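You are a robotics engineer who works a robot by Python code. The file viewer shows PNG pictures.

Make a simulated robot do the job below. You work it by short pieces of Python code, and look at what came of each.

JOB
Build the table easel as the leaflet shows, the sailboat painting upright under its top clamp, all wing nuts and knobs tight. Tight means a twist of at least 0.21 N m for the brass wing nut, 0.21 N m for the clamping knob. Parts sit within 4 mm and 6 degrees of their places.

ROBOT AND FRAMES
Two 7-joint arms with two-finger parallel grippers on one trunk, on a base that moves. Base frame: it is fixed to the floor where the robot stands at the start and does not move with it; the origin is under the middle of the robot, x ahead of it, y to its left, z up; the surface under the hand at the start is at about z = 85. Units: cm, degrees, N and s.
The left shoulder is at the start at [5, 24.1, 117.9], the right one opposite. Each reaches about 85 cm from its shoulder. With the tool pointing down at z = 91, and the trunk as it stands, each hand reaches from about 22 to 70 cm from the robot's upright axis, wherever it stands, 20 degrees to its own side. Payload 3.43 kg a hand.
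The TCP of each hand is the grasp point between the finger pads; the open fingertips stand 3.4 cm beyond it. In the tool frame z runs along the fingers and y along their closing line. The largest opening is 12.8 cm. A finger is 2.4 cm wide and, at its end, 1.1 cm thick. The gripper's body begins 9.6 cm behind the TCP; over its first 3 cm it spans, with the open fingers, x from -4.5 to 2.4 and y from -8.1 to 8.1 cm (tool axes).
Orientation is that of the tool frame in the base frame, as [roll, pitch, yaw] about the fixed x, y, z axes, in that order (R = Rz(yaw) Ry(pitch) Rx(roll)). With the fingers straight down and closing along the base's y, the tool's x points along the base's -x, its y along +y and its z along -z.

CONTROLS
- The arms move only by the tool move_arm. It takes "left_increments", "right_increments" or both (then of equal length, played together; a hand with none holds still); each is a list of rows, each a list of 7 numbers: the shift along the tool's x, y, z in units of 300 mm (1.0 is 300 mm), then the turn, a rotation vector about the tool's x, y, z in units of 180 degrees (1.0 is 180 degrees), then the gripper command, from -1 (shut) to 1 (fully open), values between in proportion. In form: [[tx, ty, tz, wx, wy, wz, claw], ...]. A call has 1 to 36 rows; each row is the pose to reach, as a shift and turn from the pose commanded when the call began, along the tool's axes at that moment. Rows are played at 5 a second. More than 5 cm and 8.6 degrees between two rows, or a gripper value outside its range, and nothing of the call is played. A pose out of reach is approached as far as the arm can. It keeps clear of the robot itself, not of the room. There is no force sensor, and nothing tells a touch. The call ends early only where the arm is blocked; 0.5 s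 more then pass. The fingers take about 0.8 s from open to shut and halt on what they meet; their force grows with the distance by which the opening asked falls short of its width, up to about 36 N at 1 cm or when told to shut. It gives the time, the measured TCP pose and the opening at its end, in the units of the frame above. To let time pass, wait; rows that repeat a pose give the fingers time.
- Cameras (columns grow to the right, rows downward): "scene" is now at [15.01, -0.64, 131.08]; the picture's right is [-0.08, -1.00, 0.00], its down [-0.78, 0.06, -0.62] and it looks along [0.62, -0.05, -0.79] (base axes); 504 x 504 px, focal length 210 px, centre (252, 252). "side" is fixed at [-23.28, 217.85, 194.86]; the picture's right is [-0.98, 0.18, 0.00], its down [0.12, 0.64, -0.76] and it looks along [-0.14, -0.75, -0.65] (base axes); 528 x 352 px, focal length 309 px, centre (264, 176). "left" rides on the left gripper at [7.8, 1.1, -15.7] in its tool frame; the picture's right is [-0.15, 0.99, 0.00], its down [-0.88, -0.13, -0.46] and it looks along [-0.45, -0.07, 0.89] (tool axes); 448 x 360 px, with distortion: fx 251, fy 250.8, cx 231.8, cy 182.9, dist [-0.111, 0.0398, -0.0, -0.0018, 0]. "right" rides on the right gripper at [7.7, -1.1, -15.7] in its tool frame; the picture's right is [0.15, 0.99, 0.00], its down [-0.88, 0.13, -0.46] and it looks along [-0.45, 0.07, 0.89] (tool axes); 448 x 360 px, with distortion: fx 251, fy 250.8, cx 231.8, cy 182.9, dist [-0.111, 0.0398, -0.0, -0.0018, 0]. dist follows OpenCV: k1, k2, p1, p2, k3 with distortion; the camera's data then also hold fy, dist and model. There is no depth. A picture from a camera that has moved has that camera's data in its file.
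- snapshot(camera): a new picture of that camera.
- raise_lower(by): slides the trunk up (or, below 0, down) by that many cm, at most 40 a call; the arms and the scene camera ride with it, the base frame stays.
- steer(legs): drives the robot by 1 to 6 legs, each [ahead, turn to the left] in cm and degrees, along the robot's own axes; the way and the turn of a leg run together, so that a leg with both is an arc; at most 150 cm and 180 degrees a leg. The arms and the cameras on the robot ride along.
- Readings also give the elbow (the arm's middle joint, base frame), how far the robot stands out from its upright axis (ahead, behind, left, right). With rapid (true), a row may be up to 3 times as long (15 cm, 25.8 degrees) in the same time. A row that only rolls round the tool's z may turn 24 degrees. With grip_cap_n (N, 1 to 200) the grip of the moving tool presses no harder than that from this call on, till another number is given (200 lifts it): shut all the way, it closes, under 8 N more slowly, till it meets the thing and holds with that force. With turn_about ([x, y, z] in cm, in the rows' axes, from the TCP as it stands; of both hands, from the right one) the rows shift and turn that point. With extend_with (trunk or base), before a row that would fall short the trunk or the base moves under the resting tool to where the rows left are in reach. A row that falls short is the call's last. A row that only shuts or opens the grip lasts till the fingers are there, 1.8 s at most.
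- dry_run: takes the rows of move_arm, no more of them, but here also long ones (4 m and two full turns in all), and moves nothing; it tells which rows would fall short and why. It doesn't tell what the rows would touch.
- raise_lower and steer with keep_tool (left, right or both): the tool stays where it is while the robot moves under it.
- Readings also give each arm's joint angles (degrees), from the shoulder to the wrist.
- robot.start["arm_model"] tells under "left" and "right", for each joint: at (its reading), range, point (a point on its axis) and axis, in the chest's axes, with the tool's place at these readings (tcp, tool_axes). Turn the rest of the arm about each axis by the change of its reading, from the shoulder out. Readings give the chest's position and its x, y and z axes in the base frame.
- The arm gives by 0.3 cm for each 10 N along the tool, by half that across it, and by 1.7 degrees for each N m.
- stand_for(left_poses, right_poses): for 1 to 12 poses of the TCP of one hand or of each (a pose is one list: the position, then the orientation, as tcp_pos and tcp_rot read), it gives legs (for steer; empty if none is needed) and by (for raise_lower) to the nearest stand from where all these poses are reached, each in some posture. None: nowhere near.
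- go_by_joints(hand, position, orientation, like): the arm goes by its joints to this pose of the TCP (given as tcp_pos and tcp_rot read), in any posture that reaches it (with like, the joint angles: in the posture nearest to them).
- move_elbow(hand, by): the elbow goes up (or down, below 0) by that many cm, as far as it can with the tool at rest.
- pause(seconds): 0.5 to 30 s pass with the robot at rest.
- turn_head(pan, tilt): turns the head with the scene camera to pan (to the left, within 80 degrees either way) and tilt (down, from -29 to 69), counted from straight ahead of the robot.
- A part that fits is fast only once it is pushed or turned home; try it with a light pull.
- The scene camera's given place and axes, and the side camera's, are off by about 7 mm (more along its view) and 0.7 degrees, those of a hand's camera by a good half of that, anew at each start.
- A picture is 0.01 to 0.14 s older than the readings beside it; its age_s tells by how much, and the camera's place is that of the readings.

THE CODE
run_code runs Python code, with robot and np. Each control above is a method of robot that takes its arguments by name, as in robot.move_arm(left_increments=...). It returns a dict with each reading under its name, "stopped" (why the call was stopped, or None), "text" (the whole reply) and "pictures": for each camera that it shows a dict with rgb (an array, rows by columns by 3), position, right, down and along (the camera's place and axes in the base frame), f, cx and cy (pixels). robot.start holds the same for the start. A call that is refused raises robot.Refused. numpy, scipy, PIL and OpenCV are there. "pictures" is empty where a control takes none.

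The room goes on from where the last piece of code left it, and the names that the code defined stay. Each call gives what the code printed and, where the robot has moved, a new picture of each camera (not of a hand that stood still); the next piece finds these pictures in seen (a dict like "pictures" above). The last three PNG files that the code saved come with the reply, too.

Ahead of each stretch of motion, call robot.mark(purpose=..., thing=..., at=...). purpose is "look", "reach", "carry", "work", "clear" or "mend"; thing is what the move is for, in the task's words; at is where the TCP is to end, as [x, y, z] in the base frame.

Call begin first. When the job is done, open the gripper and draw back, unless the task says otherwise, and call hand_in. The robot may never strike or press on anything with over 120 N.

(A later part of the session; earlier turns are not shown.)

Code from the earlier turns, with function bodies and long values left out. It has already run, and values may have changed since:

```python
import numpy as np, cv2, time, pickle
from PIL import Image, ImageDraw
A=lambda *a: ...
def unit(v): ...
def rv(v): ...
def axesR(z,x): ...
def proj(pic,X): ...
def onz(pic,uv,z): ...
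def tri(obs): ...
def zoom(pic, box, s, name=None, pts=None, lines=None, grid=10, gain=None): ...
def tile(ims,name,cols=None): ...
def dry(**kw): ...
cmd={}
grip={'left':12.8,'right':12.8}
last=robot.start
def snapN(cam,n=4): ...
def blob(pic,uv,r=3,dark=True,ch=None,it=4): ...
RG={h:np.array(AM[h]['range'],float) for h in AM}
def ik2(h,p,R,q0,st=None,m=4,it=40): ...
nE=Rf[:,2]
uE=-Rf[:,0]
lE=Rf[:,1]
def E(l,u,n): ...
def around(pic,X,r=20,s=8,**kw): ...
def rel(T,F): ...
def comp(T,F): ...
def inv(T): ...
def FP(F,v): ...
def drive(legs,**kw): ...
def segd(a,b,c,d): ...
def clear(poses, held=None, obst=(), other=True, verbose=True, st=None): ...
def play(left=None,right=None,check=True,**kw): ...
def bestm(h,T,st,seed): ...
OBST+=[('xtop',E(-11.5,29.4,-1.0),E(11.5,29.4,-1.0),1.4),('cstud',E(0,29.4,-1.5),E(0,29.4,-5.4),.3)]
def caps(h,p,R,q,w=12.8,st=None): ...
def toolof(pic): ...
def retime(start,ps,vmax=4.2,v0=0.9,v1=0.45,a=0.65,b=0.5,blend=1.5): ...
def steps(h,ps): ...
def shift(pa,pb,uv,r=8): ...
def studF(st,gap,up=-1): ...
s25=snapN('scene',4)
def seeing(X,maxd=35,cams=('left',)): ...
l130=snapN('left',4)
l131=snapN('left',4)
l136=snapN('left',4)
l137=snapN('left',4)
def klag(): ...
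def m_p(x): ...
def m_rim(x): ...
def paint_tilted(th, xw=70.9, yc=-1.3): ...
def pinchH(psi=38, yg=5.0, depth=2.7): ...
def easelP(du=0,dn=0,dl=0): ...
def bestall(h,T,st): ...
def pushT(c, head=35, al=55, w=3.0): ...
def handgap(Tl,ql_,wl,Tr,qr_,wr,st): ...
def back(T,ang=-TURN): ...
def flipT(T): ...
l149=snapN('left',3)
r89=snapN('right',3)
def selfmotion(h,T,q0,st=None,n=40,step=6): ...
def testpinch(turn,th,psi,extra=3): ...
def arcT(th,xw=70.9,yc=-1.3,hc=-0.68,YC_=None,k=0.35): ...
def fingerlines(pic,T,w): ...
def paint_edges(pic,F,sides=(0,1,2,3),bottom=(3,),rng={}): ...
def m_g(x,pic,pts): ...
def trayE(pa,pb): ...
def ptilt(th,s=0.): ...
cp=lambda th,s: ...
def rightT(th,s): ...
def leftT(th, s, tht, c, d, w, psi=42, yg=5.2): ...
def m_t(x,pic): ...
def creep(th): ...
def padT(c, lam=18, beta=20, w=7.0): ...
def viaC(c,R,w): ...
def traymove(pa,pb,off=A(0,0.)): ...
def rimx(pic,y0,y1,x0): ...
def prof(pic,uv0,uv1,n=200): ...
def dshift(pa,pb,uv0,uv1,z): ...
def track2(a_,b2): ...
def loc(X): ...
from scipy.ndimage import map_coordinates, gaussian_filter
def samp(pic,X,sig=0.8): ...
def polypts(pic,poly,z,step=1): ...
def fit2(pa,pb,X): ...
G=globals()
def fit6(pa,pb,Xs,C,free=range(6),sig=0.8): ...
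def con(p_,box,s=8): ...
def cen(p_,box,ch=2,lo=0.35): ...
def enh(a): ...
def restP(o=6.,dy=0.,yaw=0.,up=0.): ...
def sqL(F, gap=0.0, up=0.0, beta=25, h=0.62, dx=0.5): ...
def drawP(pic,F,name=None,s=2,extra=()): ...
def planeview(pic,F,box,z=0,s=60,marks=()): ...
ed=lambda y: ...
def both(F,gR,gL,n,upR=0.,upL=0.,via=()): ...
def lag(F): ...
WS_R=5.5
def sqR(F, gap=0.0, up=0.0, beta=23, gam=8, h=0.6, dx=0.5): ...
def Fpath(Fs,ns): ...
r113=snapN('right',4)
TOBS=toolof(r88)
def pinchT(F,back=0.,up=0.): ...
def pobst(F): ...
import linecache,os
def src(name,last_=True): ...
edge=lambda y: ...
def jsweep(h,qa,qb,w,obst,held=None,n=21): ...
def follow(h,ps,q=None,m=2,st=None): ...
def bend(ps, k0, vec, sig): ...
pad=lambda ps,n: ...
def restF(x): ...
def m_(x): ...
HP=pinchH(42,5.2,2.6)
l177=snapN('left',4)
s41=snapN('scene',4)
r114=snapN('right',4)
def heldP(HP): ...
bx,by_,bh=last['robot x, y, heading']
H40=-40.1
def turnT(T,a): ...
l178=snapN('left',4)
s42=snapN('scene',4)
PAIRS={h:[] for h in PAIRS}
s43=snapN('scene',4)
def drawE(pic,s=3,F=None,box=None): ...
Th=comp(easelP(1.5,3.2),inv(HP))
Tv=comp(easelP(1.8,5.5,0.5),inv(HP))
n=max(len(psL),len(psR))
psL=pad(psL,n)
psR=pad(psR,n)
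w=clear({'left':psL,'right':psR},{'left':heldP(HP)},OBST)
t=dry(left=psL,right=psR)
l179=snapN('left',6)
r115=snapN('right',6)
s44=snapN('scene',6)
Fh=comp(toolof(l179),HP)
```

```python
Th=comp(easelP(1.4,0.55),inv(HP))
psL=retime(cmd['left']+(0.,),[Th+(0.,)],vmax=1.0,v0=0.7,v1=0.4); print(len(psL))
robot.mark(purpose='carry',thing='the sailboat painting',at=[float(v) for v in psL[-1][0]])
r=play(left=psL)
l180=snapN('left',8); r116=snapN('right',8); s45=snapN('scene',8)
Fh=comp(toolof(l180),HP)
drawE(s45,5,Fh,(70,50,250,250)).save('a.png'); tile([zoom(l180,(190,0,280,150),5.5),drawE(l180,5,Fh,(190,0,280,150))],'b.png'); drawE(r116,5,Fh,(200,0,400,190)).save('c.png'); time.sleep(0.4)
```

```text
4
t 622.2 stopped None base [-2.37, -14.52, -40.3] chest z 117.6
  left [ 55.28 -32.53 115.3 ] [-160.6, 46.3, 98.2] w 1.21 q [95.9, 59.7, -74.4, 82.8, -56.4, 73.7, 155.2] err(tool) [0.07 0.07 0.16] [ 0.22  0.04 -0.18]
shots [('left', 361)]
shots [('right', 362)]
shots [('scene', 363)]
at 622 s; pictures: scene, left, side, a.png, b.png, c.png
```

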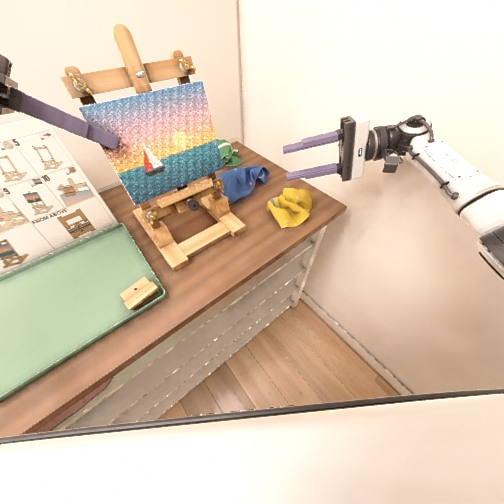

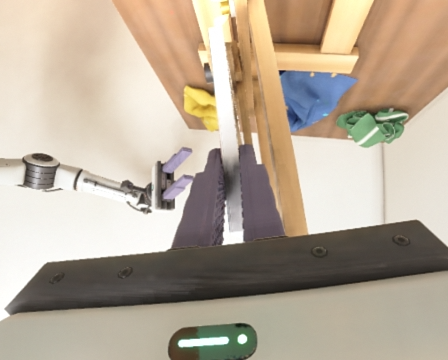

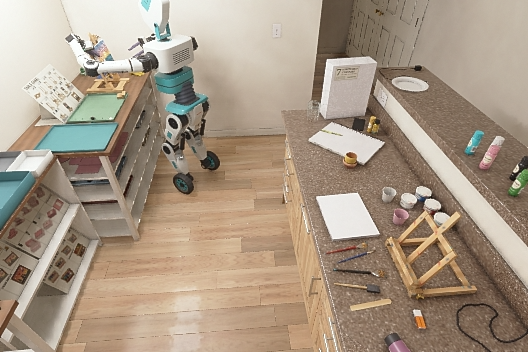

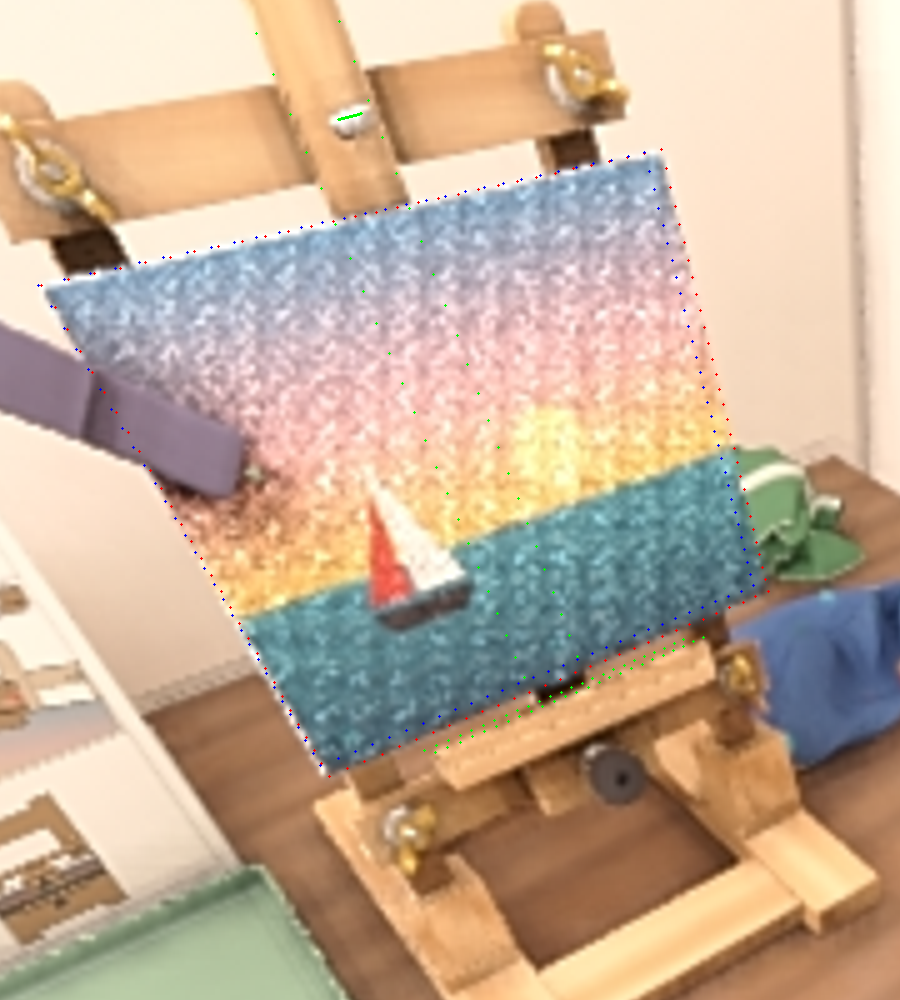

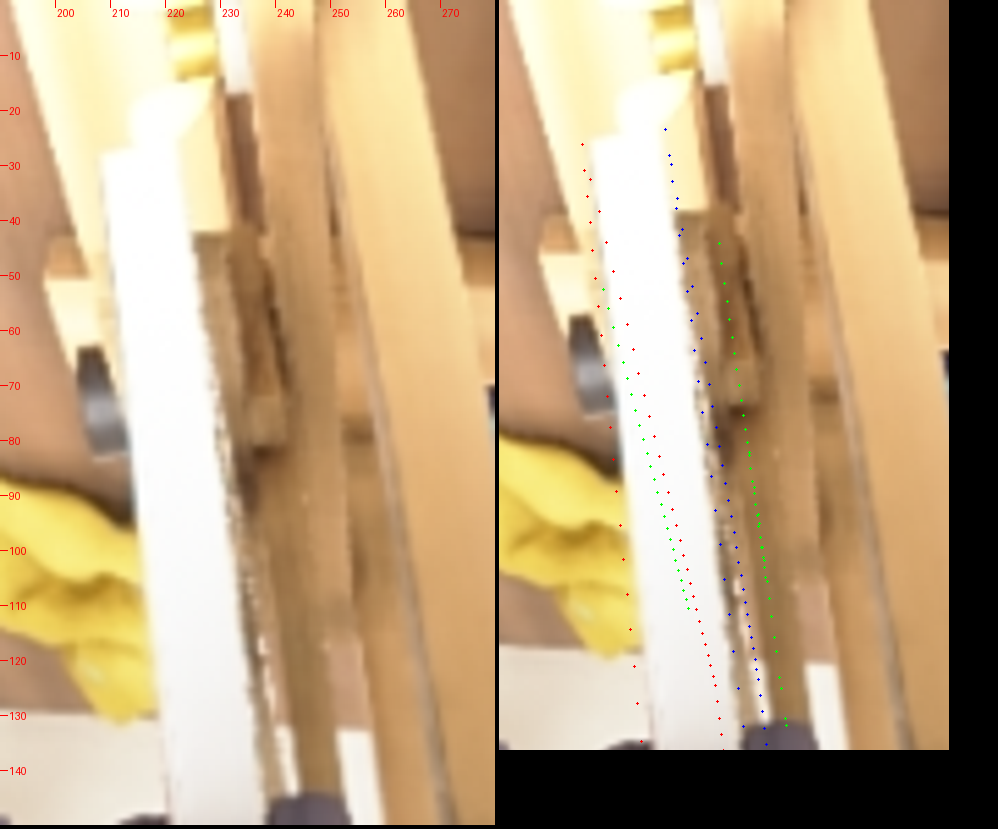

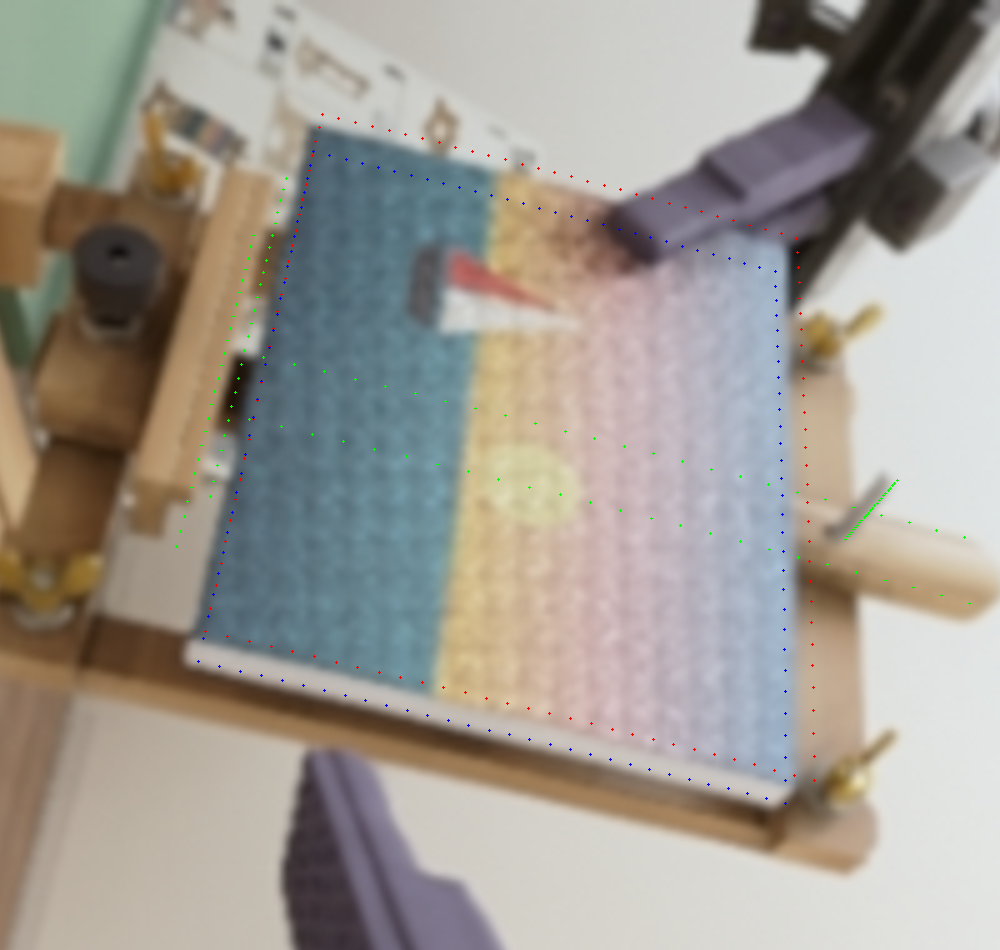

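```python
W_=[comp(easelP(du,dn),inv(HP))+(0.,) for du,dn in((1.0,0.36),(-0.08,0.33))]
psL=retime(cmd['left']+(0.,),W_,vmax=0.5,v0=0.4,v1=0.3,blend=0.2); print(len(psL))
robot.mark(purpose='carry',thing='the sailboat painting',at=[float(v) for v in psL[-1][0]])
r=play(left=psL)
l181=snapN('left',8); r117=snapN('right',8); s46=snapN('scene',8)
Fh=comp(toolof(l181),HP)
print('painting in hand px',shift(l180,l181,(214,28),8),'easel in right/scene',shift(r116,r117,(368,155),8),shift(s45,s46,(140,74),8),'painting',shift(r116,r117,(295,58),9),shift(s45,s46,(153,165),9))
drawE(s46,5,Fh,(70,50,250,250)).save('a.png'); tile([zoom(l180,(190,0,280,150),5.5),zoom(l181,(190,0,280,150),5.5)],'b.png'); tile([zoom(p_,(205,20,275,140),7) for p_ in (r116,r117)],'c.png'); time.sleep(0.4)
```

```text
4
t 623.3 stopped None base [-2.37, -14.52, -40.3] chest z 117.61
  left [ 55.07 -32.37 113.83] [-160.7, 46.6, 98.1] w 1.21 q [94.1, 60.7, -74.6, 84.5, -56.6, 71.7, 154.5] err(tool) [ 0.17 -0.06  0.06] [ 0.2  -0.22 -0.02]
shots [('left', 364)]
shots [('right', 365)]
shots [('scene', 366)]
painting in hand px [-1.45 -2.93] easel in right/scene [-0.51  0.52] [ 0.21 -0.02] painting [-8.76 -0.89] [2.7  6.26]
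at 623 s; pictures: scene, left, side, a.png, b.png, c.png
```

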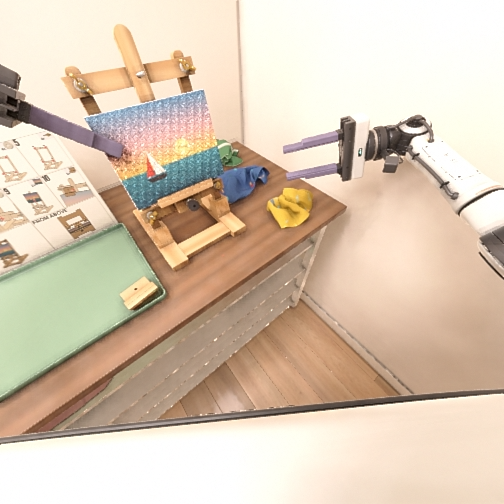

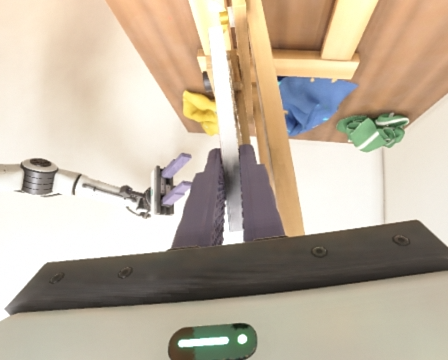

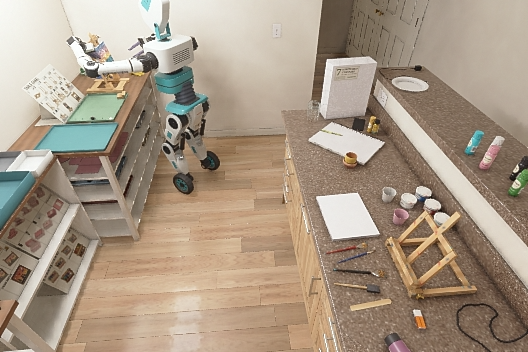

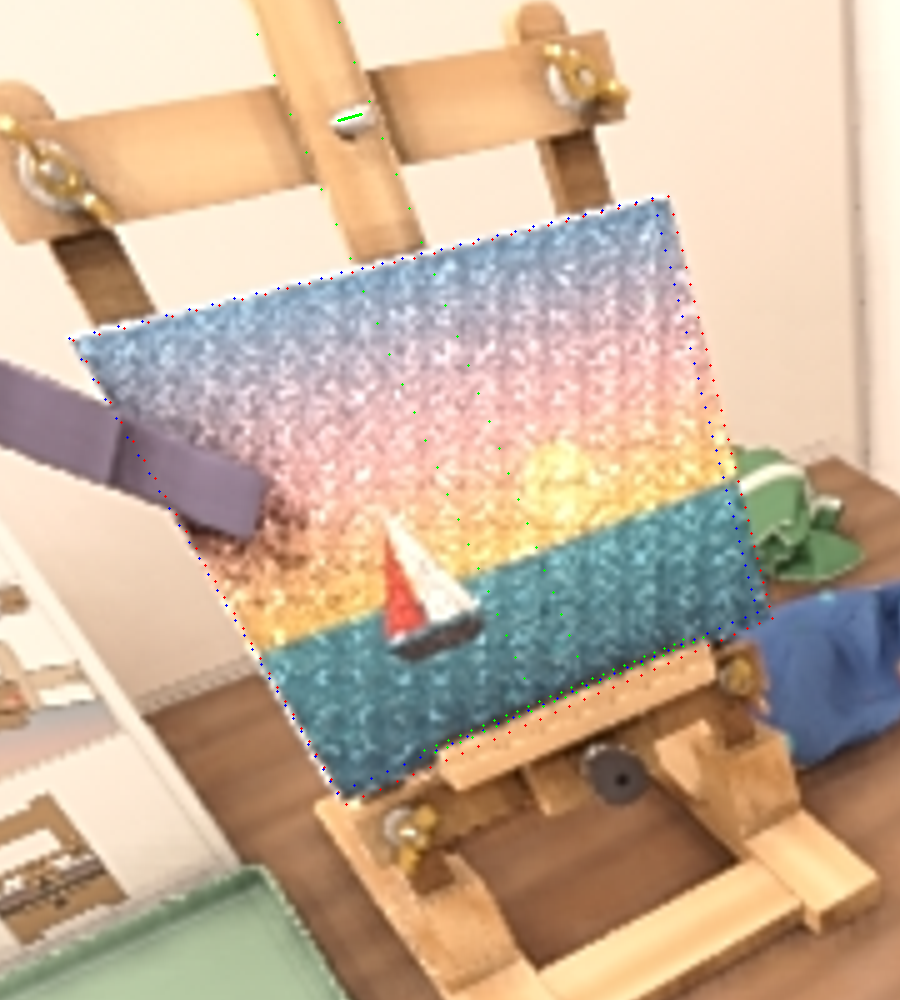

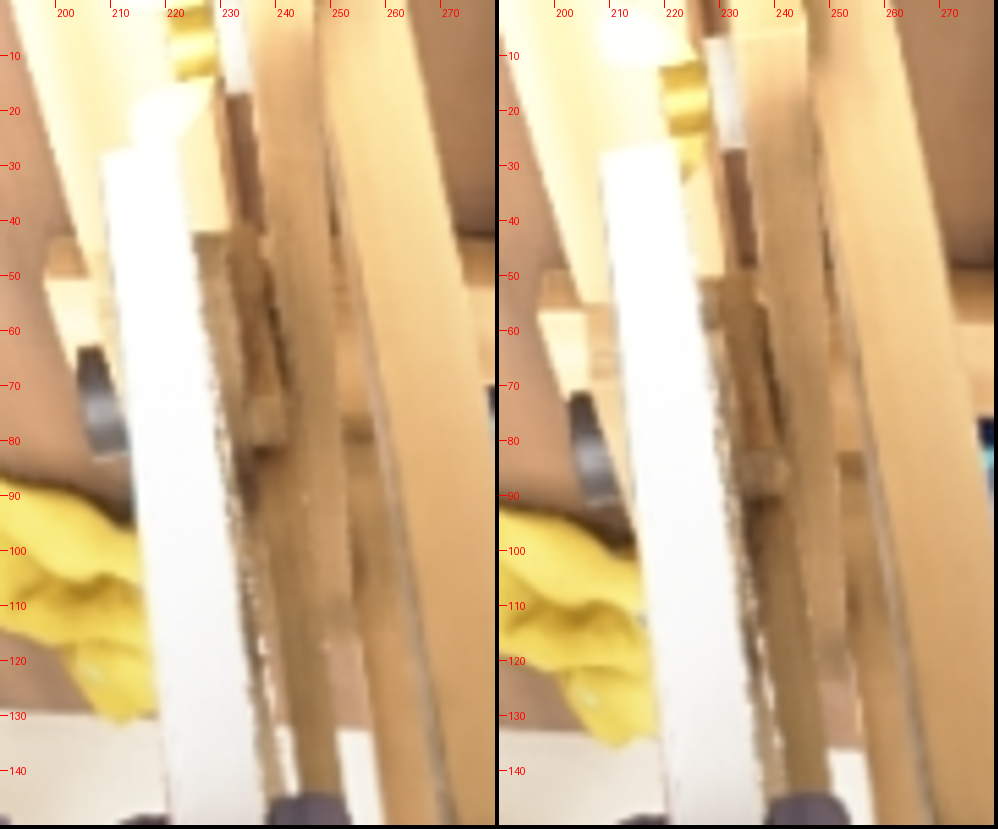

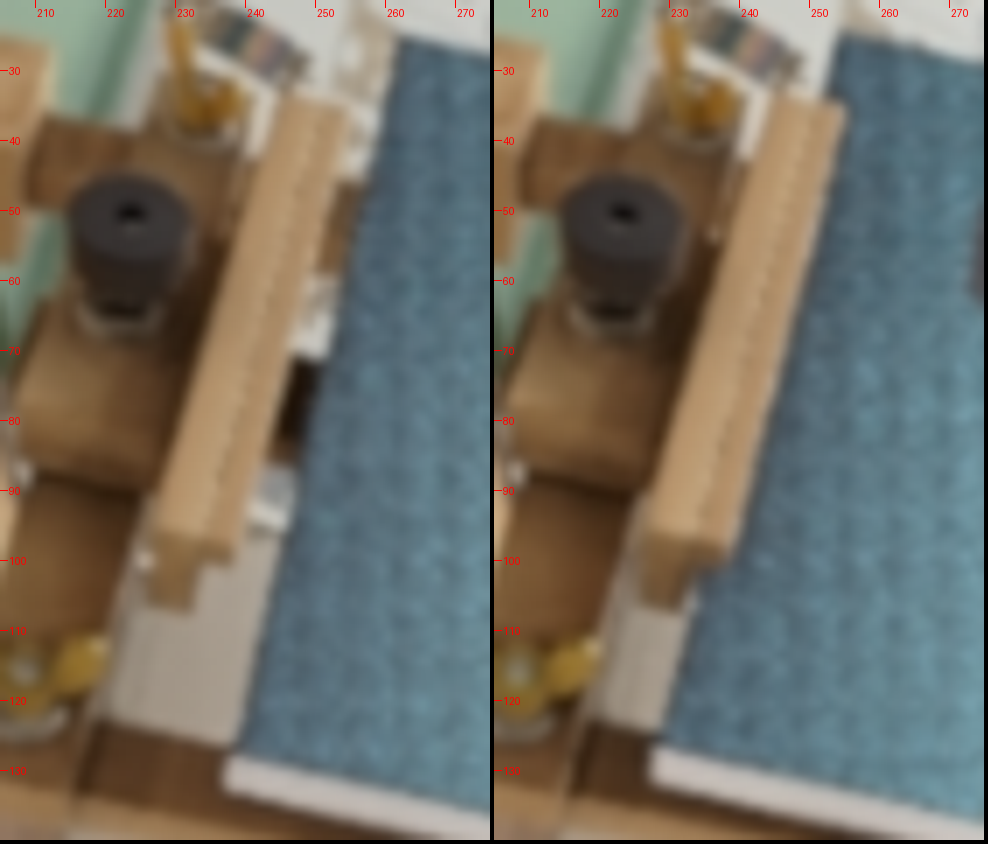

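```python
Tq=comp(easelP(-0.2,0.33),inv(HP))
robot.mark(purpose='clear',thing='the sailboat painting',at=[float(v) for v in Tq[0]-Tq[1][:,2]*6.5])
r=play(left=[Tq+(0.,),Tq+(2.2,),Tq+(2.2,),Tq+(2.2,)])
l182=snapN('left',4); r118=snapN('right',4); s47=snapN('scene',4)
tile([zoom(l181,(180,0,300,250),3),zoom(l182,(180,0,300,250),3)],'b.png'); drawE(s47,4,easelP(0,0),(70,50,250,250)).save('a.png'); time.sleep(0.4)
```

```text
t 624.6 stopped None base [-2.37, -14.52, -40.3] chest z 117.6
  left [ 55.12 -32.36 113.64] [-161.3, 46.3, 97.7] w 2.22 q [94.2, 60.7, -74.8, 84.6, -57.0, 71.8, 154.6] err(tool) [0.22 0.02 0.08] [-0.11  0.15  0.14]
shots [('left', 367)]
shots [('right', 368)]
shots [('scene', 369)]
at 625 s; pictures: scene, left, side, b.png, a.png
```

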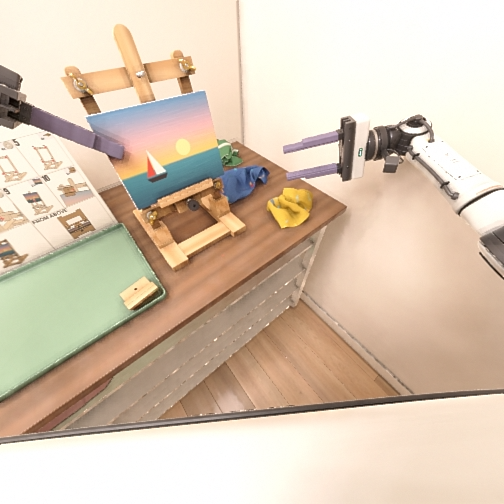

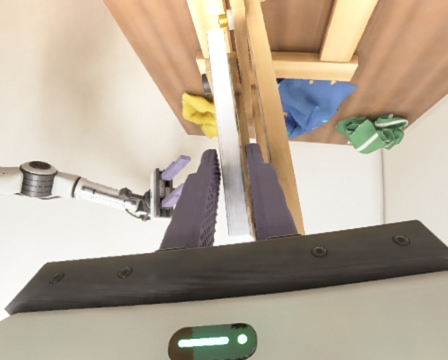

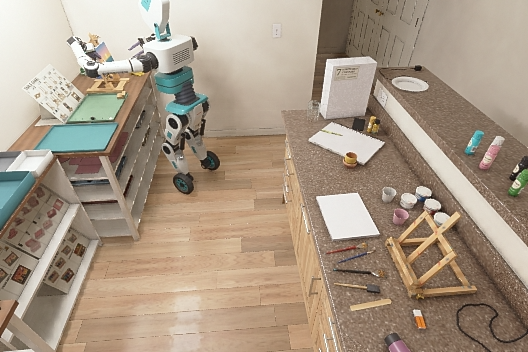

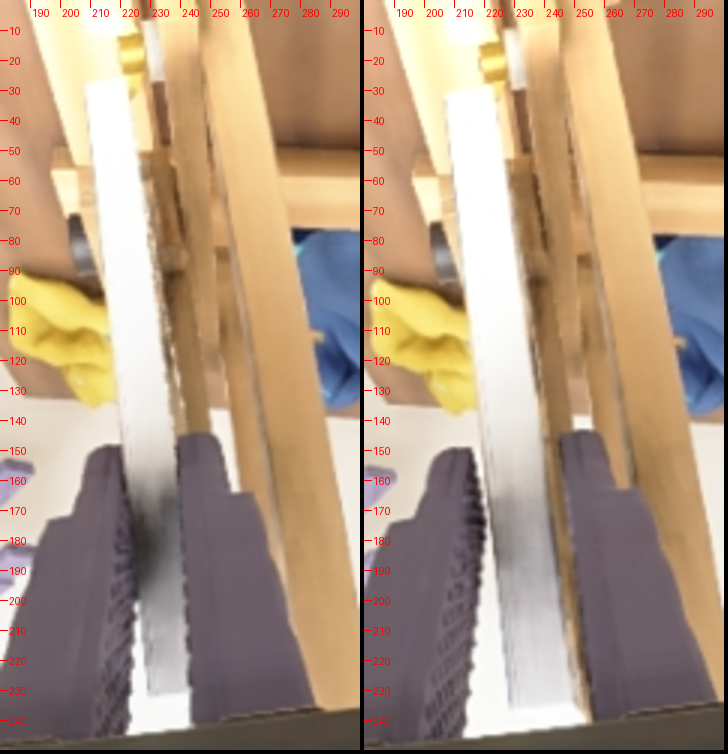

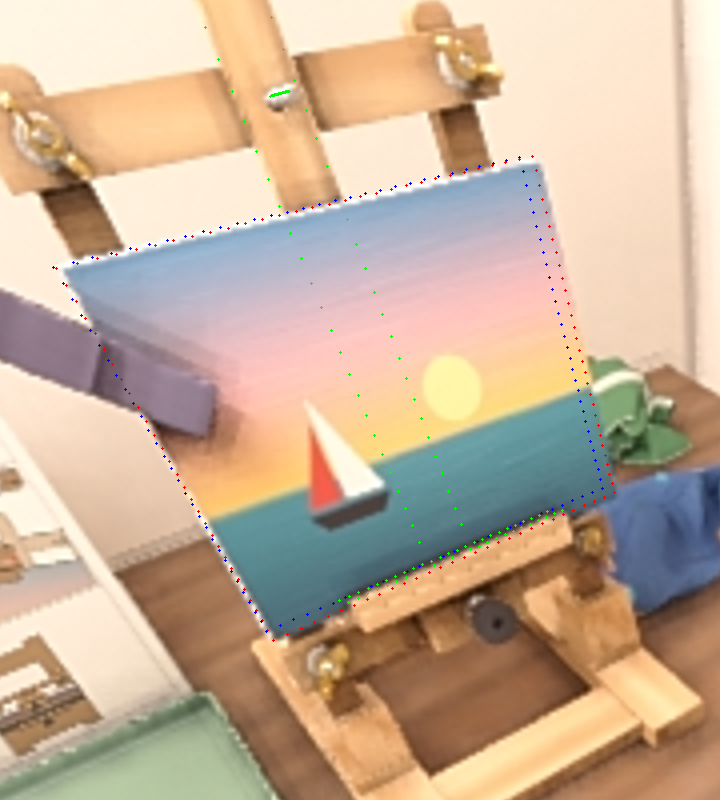

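```python
def eview(pic,box,nf,s=30,gain=None):
    # easel plane seen square on: l to the left, u up; nf(u) gives the plane's n
    l0,u0,l1,u1=box; ll=l1-(np.arange(int((l1-l0)*s))+.5)/s; uu=u1-(np.arange(int((u1-u0)*s))+.5)/s
    Lg,Ug=np.meshgrid(ll,uu); X=E(0,0,0)+Lg[...,None]*lE+Ug[...,None]*uE+nf(Ug)[...,None]*nE
    uv=proj(pic,X.reshape(-1,3)).reshape(*Lg.shape,2)-0.5
    a=cv2.remap(pic['rgb'],uv[...,0].astype(np.float32),uv[...,1].astype(np.float32),cv2.INTER_CUBIC); im=Image.fromarray(a); d=ImageDraw.Draw(im)
    for l in range(int(np.ceil(l0)),int(l1)+1): d.line([((l1-l)*s,0),((l1-l)*s,8)],fill='red'); d.text(((l1-l)*s-6,9),str(l),fill='red')
    for u in range(int(np.ceil(u0)),int(u1)+1): d.line([(0,(u1-u)*s),(8,(u1-u)*s)],fill='red'); d.text((10,(u1-u)*s-5),str(u),fill='red')
    return im,a,ll,uu
nm_=lambda u:-2.75+(u-4.4)*0.42/25
def ledges(pic,nf,ur,lr,top=2):
    im,a,ll,uu=eview(pic,(lr[0],ur[0],lr[1],ur[1]),nf,50); g=np.linalg.norm(np.diff(gaussian_filter(a.astype(float).mean(0),(2,0)),axis=0),axis=1)
    k=[i for i in range(1,len(g)-1) if g[i]>=g[i-1] and g[i]>g[i+1]]; k=sorted(k,key=lambda i:-g[i])[:top]; return [(round((ll[i]+ll[i+1])/2,2),round(g[i],1)) for i in k]
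for nm,p_ in (('scene',s47),('right',r118)):
    print(nm)
    for ur in((9,13),(23,24.6)): print('  painting u',ur,ledges(p_,lambda u:nm_(u)-1.5,ur,(10,12.5)),ledges(p_,lambda u:nm_(u)-1.5,ur,(-12.5,-10)))
    for ur in((26,27.3),(32,34)): print('  mast u',ur,ledges(p_,nm_,ur,(0.6,3)),ledges(p_,nm_,ur,(-3,-0.6)))
    print('  ledge',ledges(p_,lambda u:u*0-5.25,(7.1,8.2),(6,8.5)),ledges(p_,lambda u:u*0-5.25,(7.1,8.2),(-8.5,-6)))
tile([eview(p_,(-14,2,14,35),lambda u:nm_(u)-1.5,18)[0] for p_ in (s47,r118)],'a.png'); time.sleep(0.4)
```

```text
scene
  painting u (9, 13) [(np.float64(11.4), np.float64(16.4)), (np.float64(11.66), np.float64(14.6))] [(np.float64(-11.4), np.float64(1.5)), (np.float64(-12.28), np.float64(1.0))]
  painting u (23, 24.6) [(np.float64(11.36), np.float64(13.1)), (np.float64(11.68), np.float64(3.3))] [(np.float64(-11.66), np.float64(8.1)), (np.float64(-11.32), np.float64(1.3))]
  mast u (26, 27.3) [(np.float64(1.36), np.float64(5.4)), (np.float64(1.04), np.float64(1.0))] [(np.float64(-1.44), np.float64(9.1)), (np.float64(-0.96), np.float64(2.4))]
  mast u (32, 34) [(np.float64(1.34), np.float64(5.1)), (np.float64(1.04), np.float64(2.1))] [(np.float64(-1.48), np.float64(9.8)), (np.float64(-1.1), np.float64(1.7))]
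  ledge [(np.float64(7.18), np.float64(5.8)), (np.float64(7.88), np.float64(4.2))] [(np.float64(-7.08), np.float64(10.7)), (np.float64(-6.72), np.float64(1.4))]
right
  painting u (9, 13) [(np.float64(11.5), np.float64(5.8)), (np.float64(12.3), np.float64(0.2))] [(np.float64(-12.28), np.float64(12.7)), (np.float64(-11.28), np.float64(8.1))]
  painting u (23, 24.6) [(np.float64(11.46), np.float64(3.5)), (np.float64(12.4), np.float64(0.6))] [(np.float64(-12.36), np.float64(7.7)), (np.float64(-11.48), np.float64(5.1))]
  mast u (26, 27.3) [(np.float64(1.44), np.float64(1.8)), (np.float64(0.76), np.float64(1.5))] [(np.float64(-0.7), np.float64(2.6)), (np.float64(-2.16), np.float64(2.3))]
  mast u (32, 34) [(np.float64(1.56), np.float64(1.7)), (np.float64(1.12), np.float64(0.8))] [(np.float64(-2.16), np.float64(4.9)), (np.float64(-0.7), np.float64(1.6))]
  ledge [(np.float64(7.3), np.float64(2.1)), (np.float64(6.64), np.float64(0.7))] [(np.float64(-6.88), np.float64(4.0)), (np.float64(-7.46), np.float64(2.0))]
at 625 s; pictures: a.png
```

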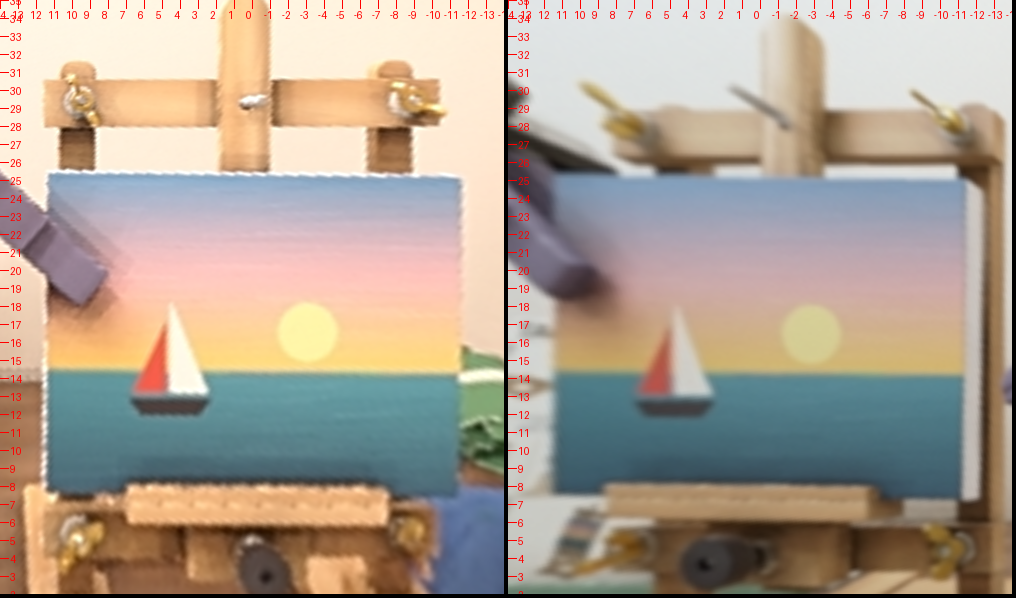

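```python
hits=[k for k,v in linecache.cache.items() if k.startswith('code') and len(v)==4 and any(('blockgrasp' in ln or 'partlook' in ln or 'studF' in ln) for ln in v[2])]; print(hits)
for n in ('blockgrasp','studF','partlook','slide'):
    try: print(*src(n))
    except Exception as e: print(n,e)
```

```text
['code222', 'code226', 'code227', 'code228', 'code229', 'code345']
code222 def blockgrasp(F,tl,dy=0.3,dz=1.15,side=1):
    # fingers on the block's two sides; the camera on the side +y*side of the part's frame
    R=axesR(-F[1][:,2],side*F[1][:,1])@rv([0,tl,0]); tip=FP(F,(0,dy,-dz)); return tip-3.4*R[:,2]+0.055*R[:,1],R

code222 def studF(st,gap,up=-1): 
    z=-nE; y=up*uE; return E(*CS[st])-gap*nE,np.column_stack([np.cross(y,z),y,z])

code227 def partlook(pl,H,st,pr=None,r=12,s=24,box2=(150,100,320,240)):
    F=comp(toolof(pl),H); print('hole in E',toE(F[0]),'rot',R2rv(studF(st,0,np.sign(F[1][:,1]@uE))[1].T@F[1]),'err',cerr(pl))
    c=proj(pl,F[0]); box=(c[0]-r,c[1]-r,c[0]+r,c[1]+r); X=E(*CS[st])
    L=[ringp(pl,F[0],F[1][:,0],F[1][:,1],.36),ringp(pl,FP(F,(0,0,-1)),F[1][:,0],F[1][:,1],.36),ringp(pl,X,lE,uE,.2)]
    ims=[zoom(pl,box,s,grid=5),zoom(pl,box,s,grid=5,lines=L)]
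    if pr is not None:
        c=proj(pr,X); ims.append(zoom(pr,(c[0]-36,c[1]-36,c[0]+36,c[1]+36),8,grid=10))
    tile(ims,'a.png',3); time.sleep(0.3); return F

code103 def slide(h,lat,n1,n2,v=0.45):
    p,R=cmd[h]; g=grip[h]; a=p+dE(A(lat[0],lat[1],n1)); b=p+dE(A(lat[0],lat[1],n2))
    k=max(2,int(np.ceil((n2-n1)/v)))
    return [((p+a)/2+dE(A(lat[0],lat[1],0))*0.3,R,g),(a,R,g)]+[(a+(b-a)*(i+1)/k,R,g) for i in range(k)]
at 625 s; pictures: none, as the robot has not moved
```

```python
hc=A(44.3,-21.4,87.4)
ims=[around(p_,hc+A(-1,0,0),r=62,s=3,grid=20) for p_ in (l130,l131,l136,l137,l149,r89)]
tile(ims,'a.png',3)
ims=[zoom(r113,(0,70,70,190),4),zoom(G['r110'],(0,0,10,10),4)] if False else []
print([ (v[0],v[1],v[2]) for v in seeing(hc,40,('left','right'))])
time.sleep(0.4)
```

```text
[(81, array([ 63., 155.]), 29), (83, array([ 21., 170.]), 26), (84, array([21., 38.]), 21), (94, array([ 38., 215.]), 27), (122, array([103., 210.]), 28), (125, array([ 85., 230.]), 26), (134, array([177., 171.]), 20), (161, array([125., 184.]), 22), (246, array([223.,  43.]), 21), (249, array([226.,  36.]), 17), (257, array([174.,  95.]), 22), (259, array([169., 103.]), 20), (286, array([374.,  71.]), 24), (287, array([205.,  41.]), 25), (354, array([227., 115.]), 38)]
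at 625 s; pictures: a.png
```

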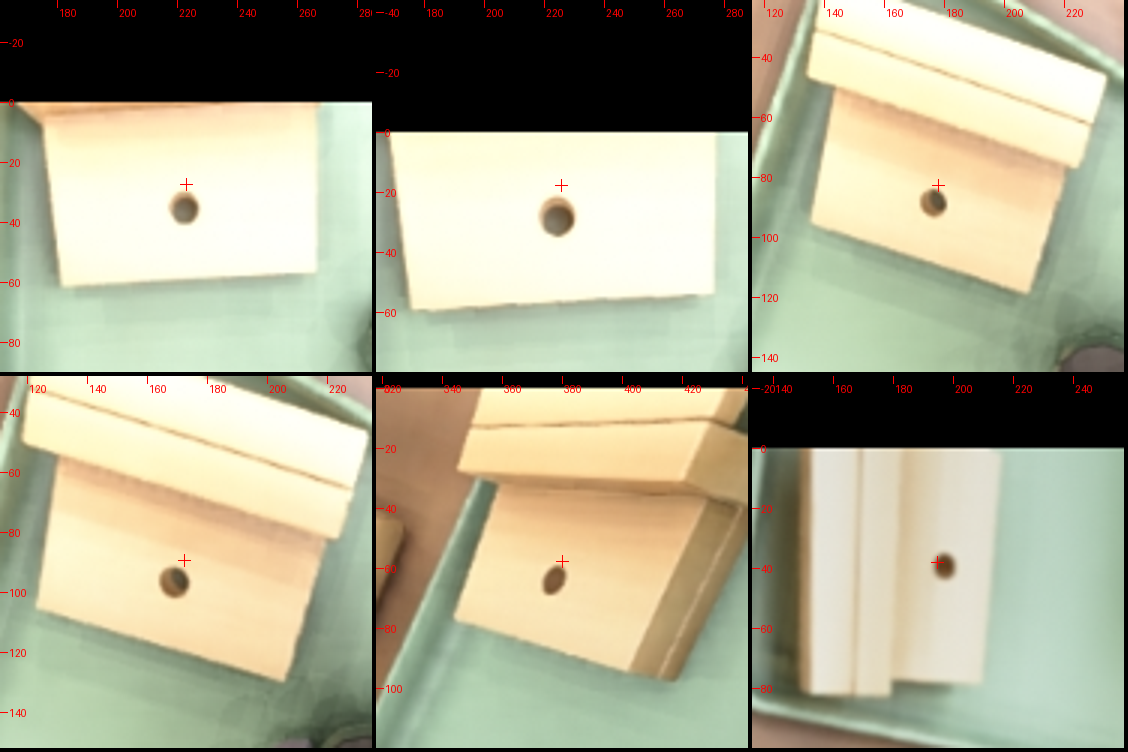

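```python
OC={'H':[(l130,(222.3,35)),(l131,(224,28.2)),(l136,(176.3,88.3)),(l137,(169,96.5)),(l149,(377.3,63.7))],
'B1':[(l130,(181.3,61.5)),(l131,(175.5,59.5)),(l136,(135.3,95)),(l137,(122.7,105)),(l149,(344,76.5))],'B2':[(l130,(266,56.7)),(l131,(276.3,54)),(l136,(208.3,118.5)),(l137,(206,129.7)),(l149,(402,94.5))],
'S1':[(l136,(134,46)),(l137,(118,50.5)),(l149,(351,13))],'S2':[(l136,(225,77)),(l137,(223.5,82.5)),(l149,(430,10))]}
CP={}
for k,o in OC.items(): r=tri(o); CP[k]=r[0]; print(k,r)
d=CP['B2']-CP['B1']; print(np.linalg.norm(d),np.degrees(np.arctan2(d[1],d[0])))
tile([zoom(l149,(335,0,448,110),6),zoom(l136,(120,10,245,135),5.3)],'a.png')
tile([zoom(r113,(0,60,80,200),5),zoom(r114,(185,70,265,150),8.75)],'b.png'); time.sleep(0.4)
```

```text
H (array([ 43.81, -21.48,  87.33]), [0.4, 1.2, 0.8, 1.1, 0.9])
B1 (array([ 45.66, -24.59,  87.3 ]), [0.0, 0.8, 1.0, 1.3, 0.9])
B2 (array([ 45.2 , -18.14,  87.26]), [0.1, 1.1, 1.1, 0.8, 0.7])
S1 (array([ 41.47, -24.77,  89.27]), [4.3, 7.4, 11.2])
S2 (array([ 40.96, -17.98,  89.3 ]), [4.2, 6.6, 16.7])
6.459321656908637 94.08337212742333
at 625 s; pictures: a.png, b.png
```

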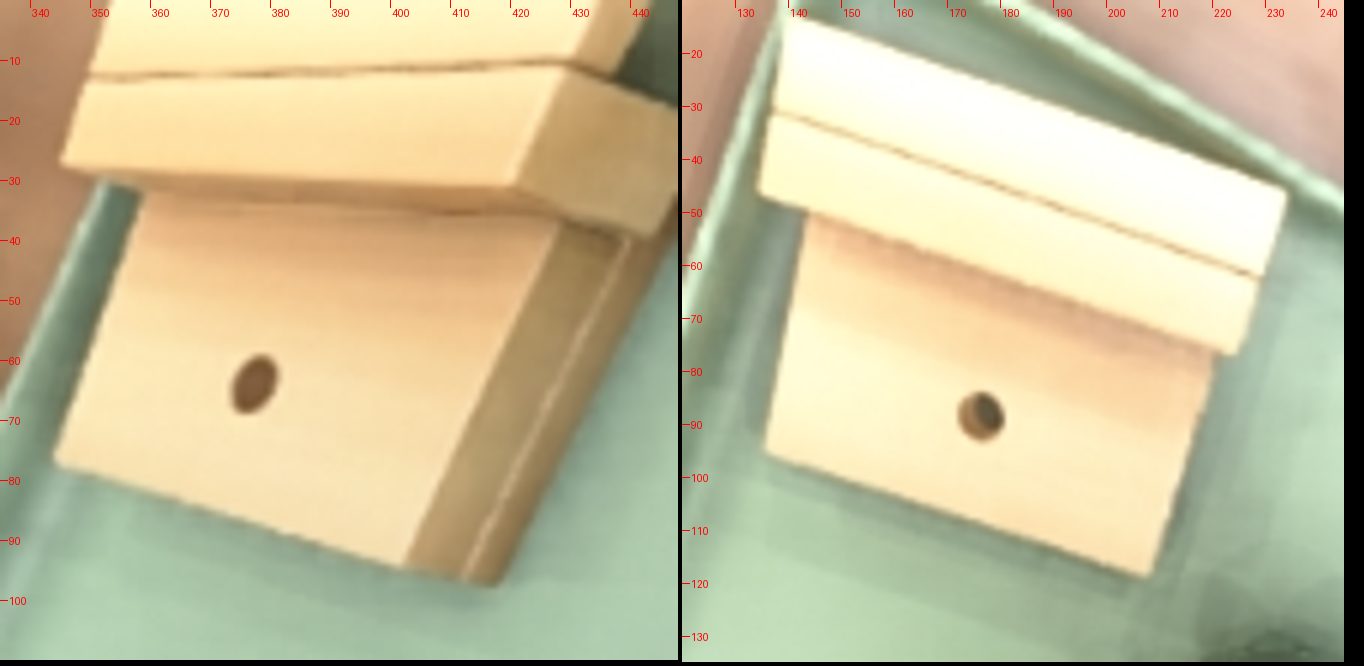

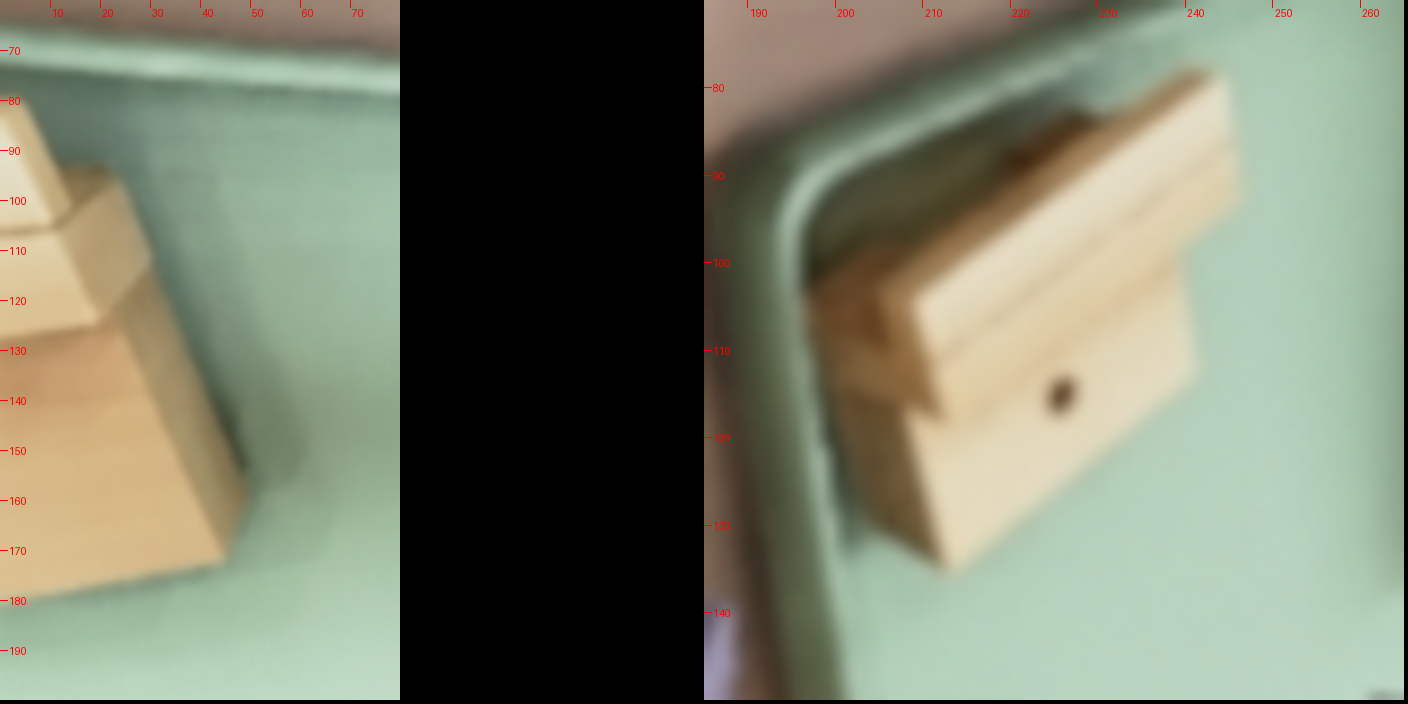

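```python
OC['S1']=[(l136,(134,46)),(l137,(118,50.5)),(l149,(344.7,27))]; OC['S2']=[(l136,(225,77)),(l137,(223.5,82.5)),(l149,(420,31))]
OC['M1']=[(l136,(137.3,30.7)),(l149,(349.5,13))]; OC['M2']=[(l136,(229.7,62)),(l137,(229,66)),(l149,(429,10))]
OC['L2']=[(l136,(234.3,46)),(l137,(233.5,47))]
RC=rv([0,0,94.08-180])   # x along the width, y towards the free edge
for k,o in OC.items():
    r=tri(o); CP[k]=r[0]; print(k,(RC.T@(r[0]-CP['H'])).round(2),r[1])
z=CP['M2'][2]
for k,(p_,uv) in {'lip end 1':(l136,(139,12.5)),'lip end 2':(l136,(234.3,46))}.items(): print(k,(RC.T@(onz(p_,uv,z)-CP['H'])).round(2))
def onx(pic,uv,F,xv):
    X=onz(pic,uv,85.); c=A(pic['position']); a,b=FP(inv(F),c),FP(inv(F),X); t=(xv-a[0])/(b[0]-a[0]); return (a+(b-a)*t).round(2)
FC0=(CP['H'],RC)
print('side face',[onx(l149,uv,FC0,-3.25) for uv in((402,94.5),(412.5,97),(418,97.5),(428,36),(439,39))],'hood side',[onx(l149,uv,FC0,-3.55) for uv in((420,31),(429,10),(444.5,39),(436.5,12))])
for p_,uvs in((l136,[(122,62),(137,5)]),(l149,[(337,66),(351,31)])): print('right rim',[(RC.T@(onz(p_,uv,87.07)-CP['H'])).round(2) for uv in uvs])
print('near rim',[(RC.T@(onz(l136,uv,87.07)-CP['H'])).round(2) for uv in((180,2),(243,48))])
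# its place now
uv=blob(r114,(226,115),3); print('now r114',onz(r114,uv,87.33), [onz(r114,u,87.33).round(2) for u in((213,136),(241.5,112))])
for p_ in (s41,s47):
    uv=blob(p_,proj(p_,hc),2); print('scene',uv,onz(p_,uv,87.33))
uv=blob(s25,proj(s25,CP['H']),2); print('scene before',uv,onz(s25,uv,87.33))
print('l178',onz(l178,(235,89.5),87.33))
```

```text
H [0. 0. 0.] [0.4, 1.2, 0.8, 1.1, 0.9]
B1 [ 3.23  1.62 -0.03] [0.0, 0.8, 1.0, 1.3, 0.9]
B2 [-3.23  1.62 -0.07] [0.1, 1.1, 1.1, 0.8, 0.7]
S1 [ 3.45 -2.22  1.5 ] [0.8, 1.9, 0.9]
S2 [-3.56 -2.24  1.42] [0.9, 1.3, 0.5]
M1 [ 3.36 -3.32  1.5 ] [0.0, 0.0]
M2 [-3.57 -3.34  1.49] [0.9, 1.2, 0.3]
L2 [-3.87 -3.41 29.3 ] [2.5, 1.8]
lip end 1 [ 3.46 -4.5   1.49]
lip end 2 [-3.58 -4.53  1.49]
side face [array([-3.25,  1.57, -0.02]), array([-3.25,  1.59, -1.26]), array([-3.25,  1.54, -1.89]), array([-3.25, -2.23,  0.1 ]), array([-3.25, -2.27, -1.06])] hood side [array([-3.55, -2.26,  1.39]), array([-3.55, -3.35,  1.46]), array([-3.55, -2.3 , -1.15]), array([-3.55, -3.4 ,  0.77])]
right rim [array([ 4.77, -0.64, -0.26]), array([ 4.34, -5.01, -0.26])]
right rim [array([ 4.88,  0.83, -0.26]), array([ 4.53, -2.29, -0.26])]
near rim [array([ 1.27, -6.19, -0.26]), array([-4.26, -4.69, -0.26])]
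now r114 [ 44.27 -21.59  87.33] [array([ 46.12, -24.7 ,  87.33]), array([ 45.55, -18.25,  87.33])]
scene [245.71 256.14] [ 44.48 -21.61  87.33]
scene [135.77 289.11] [ 44.35 -21.6   87.33]
scene before [138.78 290.32] [ 43.74 -21.45  87.33]
l178 [ 44.29 -22.58  87.33]
at 625 s; pictures: none, as the robot has not moved
```

```python
for n in ('sqT','pickT','carry_to_stud','descend2','axesR','release_plan','offset'): print(*src(n))
FC=(A(44.3,-21.6,87.33),rv([0,0,94.6-180]))
def hoodgrasp(F,tl,side=1,y=-2.85,z=0.42):
    R=axesR(-F[1][:,2],side*F[1][:,1])@rv([0,tl,0]); tip=FP(F,(-0.04,y,z)); return tip-3.4*R[:,2]+0.055*R[:,1],R
def iks(h,T,n=40,st=None):
    rng=np.random.default_rng(1); out={}
    for i in range(n):
        q0=RG[h][:,0]+(RG[h][:,1]-RG[h][:,0])*rng.random(7); q0[:4]=A(90,50,-80,80)+rng.normal(size=4)*30
        q,e,el=ik2(h,*T,q0,st,m=3,it=80)
        if e<0.05:
            b_=bestm(h,T,st,q)
            if b_:
                key=(int(np.sign(b_[1][5])),int(np.sign(b_[1][4])))
                if key not in out or b_[0]>out[key][0]: out[key]=(b_[0],b_[1].tolist(),b_[2].tolist())
    return out
for side,tl in((1,10),(-1,20)):
    Tg=hoodgrasp(FC,tl,side); H_=rel(Tg,FC); print('side',side,'view angle',np.degrees(np.arccos(-unit(H_[0]-A(7.8,1.1,-15.7))@H_[1][:,2])).round(0),'hole in tool',H_[0].round(2))
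    print('  pick',iks('left',Tg,14)); print('  gap 2',iks('left',comp(studF('hi',2,1),inv(H_)),14)); print('  home',iks('left',comp(studF('hi',-1.8,1),inv(H_)),14))
```

```text
code86 def sqT(lun,roll=90,off=(0,0,3.4)):
    R=axesR(nE,-uE)@rv([0,0,roll]); return E(*lun)-R@A(off),R

code82 def pickT(xy,yaw,z): return A(xy[0],xy[1],z+3.4),down(yaw)

code99 def carry_to_stud(name,wh,thing,gap=3.2,up=4.5,k0=(0,2,5),k1=None,roll=90,tip=None,run=True,**kw):
    tip=STUD[name] if tip is None else tip
    T1=sqT(tip+A(0,0,-gap),roll,wh)
    ps=trip('left',T1,(0,0,up),(0,0,0),k0=k0,k1=(-4*nE+2*lE+2*uE) if k1 is None else k1,vmax=3.8,v1=0.8,**kw)
    print(len(ps),steps('left',ps)); w=clear({'left':ps},None,OBST)
    if run:
        safe({'left':ps[2:]},None,None,0.9,ignore=('table',))
        mark('carry',thing,T1[0]); play(left=ps)
    return ps

code174 def descend2(pic,X,ztip,wopen,off=(0,-0.055),R=None,vmax=1.3):
    p,R0=cmd['left']; R=R0 if R is None else R; T=toolof(pic); d=A(X)-FP(T,(off[0],off[1],0)); 
    Tg=A(p[0]+d[0],p[1]+d[1],ztip+3.4)
    ps=retime((p,R0,grip['left']),[(Tg+A(0,0,2.0),R,wopen),(Tg,R,wopen)],vmax=vmax,blend=0.6)
    return Tg,ps+[(Tg,R,0)]

code4 def axesR(z,x):
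    z=unit(z); x=np.asarray(x,float); x=unit(x-z*(x@z)); return np.column_stack([x,np.cross(z,x),z])

code104 def release_plan(Tg,wopen=2.9,ease=0.2,out=2.2,inn=4.5,k0=None,k1=(0,0,6),g1=None,**kw):
    p,R=cmd['left']; Trel=(p-ease*nE,R)
    ps=trip('left',Tg,-out*nE,(0,0,inn),g1=wopen if g1 is None else g1,T0=Trel,g0=wopen,k0=(-4*nE+3*lE+3*uE) if k0 is None else k0,k1=k1,**kw)
    print(len(ps),steps('left',ps)); w=clear({'left':ps},None,OBST)
    return [(Trel[0],Trel[1],grip['left']),(Trel[0],Trel[1],wopen)],ps

code88 def offset(pic,uvs,ns,uvw,zw):
    # (l,u,n) from the held part's hole to the stud's tip
    S_=onn(pic,uvs,ns); w=inhand(pic,uvw,zw); W_=toE(FP(toolof(pic),w)); return S_-W_,S_,w

side 1 view angle 5.0 hole in tool [ 2.73 -0.01  4.31]
  pick {(1, -1): (16, [78.0, 54.0, -83.0, 128.0, -106.0, 97.0, 118.0], [47.0, 6.0, 114.0]), (-1, 1): (16, [74.0, 54.0, -79.0, 128.0, 72.0, -99.0, -63.0], [47.0, 6.0, 112.0])}
  gap 2 {(-1, 1): (16, [136.0, -6.0, -131.0, 101.0, 62.0, -99.0, -49.0], [31.0, -18.0, 139.0]), (-1, -1): (10, [53.0, -8.0, -46.0, 101.0, -55.0, -105.0, -137.0], [32.0, -20.0, 100.0]), (1, 1): (10, [53.0, -8.0, -46.0, 101.0, 125.0, 105.0, 43.0], [32.0, -20.0, 100.0]), (1, -1): (16, [136.0, -6.0, -131.0, 101.0, -118.0, 99.0, 131.0], [31.0, -18.0, 139.0])}
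  home {(-1, 1): (16, [130.0, -1.0, -131.0, 98.0, 54.0, -99.0, -53.0], [34.0, -17.0, 137.0]), (-1, -1): (15, [52.0, -5.0, -43.0, 98.0, -52.0, -100.0, -135.0], [33.0, -19.0, 100.0]), (1, 1): (15, [52.0, -5.0, -43.0, 98.0, 128.0, 100.0, 45.0], [33.0, -19.0, 100.0]), (1, -1): (16, [130.0, -0.0, -131.0, 98.0, -126.0, 99.0, 127.0], [34.0, -17.0, 137.0])}
side -1 view angle 10.0 hole in tool [-2.82 -0.09  2.82]
  pick {(-1, 1): (23, [96.0, 59.0, -106.0, 105.0, 111.0, -79.0, 87.0], [47.0, 8.0, 119.0]), (1, -1): (23, [71.0, 59.0, -74.0, 105.0, -80.0, 92.0, -89.0], [46.0, 9.0, 112.0])}
  gap 2 {(-1, 1): (23, [136.0, 8.0, -116.0, 90.0, 80.0, -92.0, 106.0], [35.0, -12.0, 139.0]), (1, -1): (23, [142.0, 4.0, -124.0, 90.0, -92.0, 85.0, -73.0], [32.0, -12.0, 141.0])}
  home {(-1, 1): (23, [130.0, 11.0, -114.0, 87.0, 74.0, -92.0, 102.0], [38.0, -12.0, 137.0]), (1, -1): (23, [138.0, 7.0, -124.0, 87.0, -98.0, 84.0, -76.0], [35.0, -12.0, 140.0])}
at 625 s; pictures: none, as the robot has not moved
```

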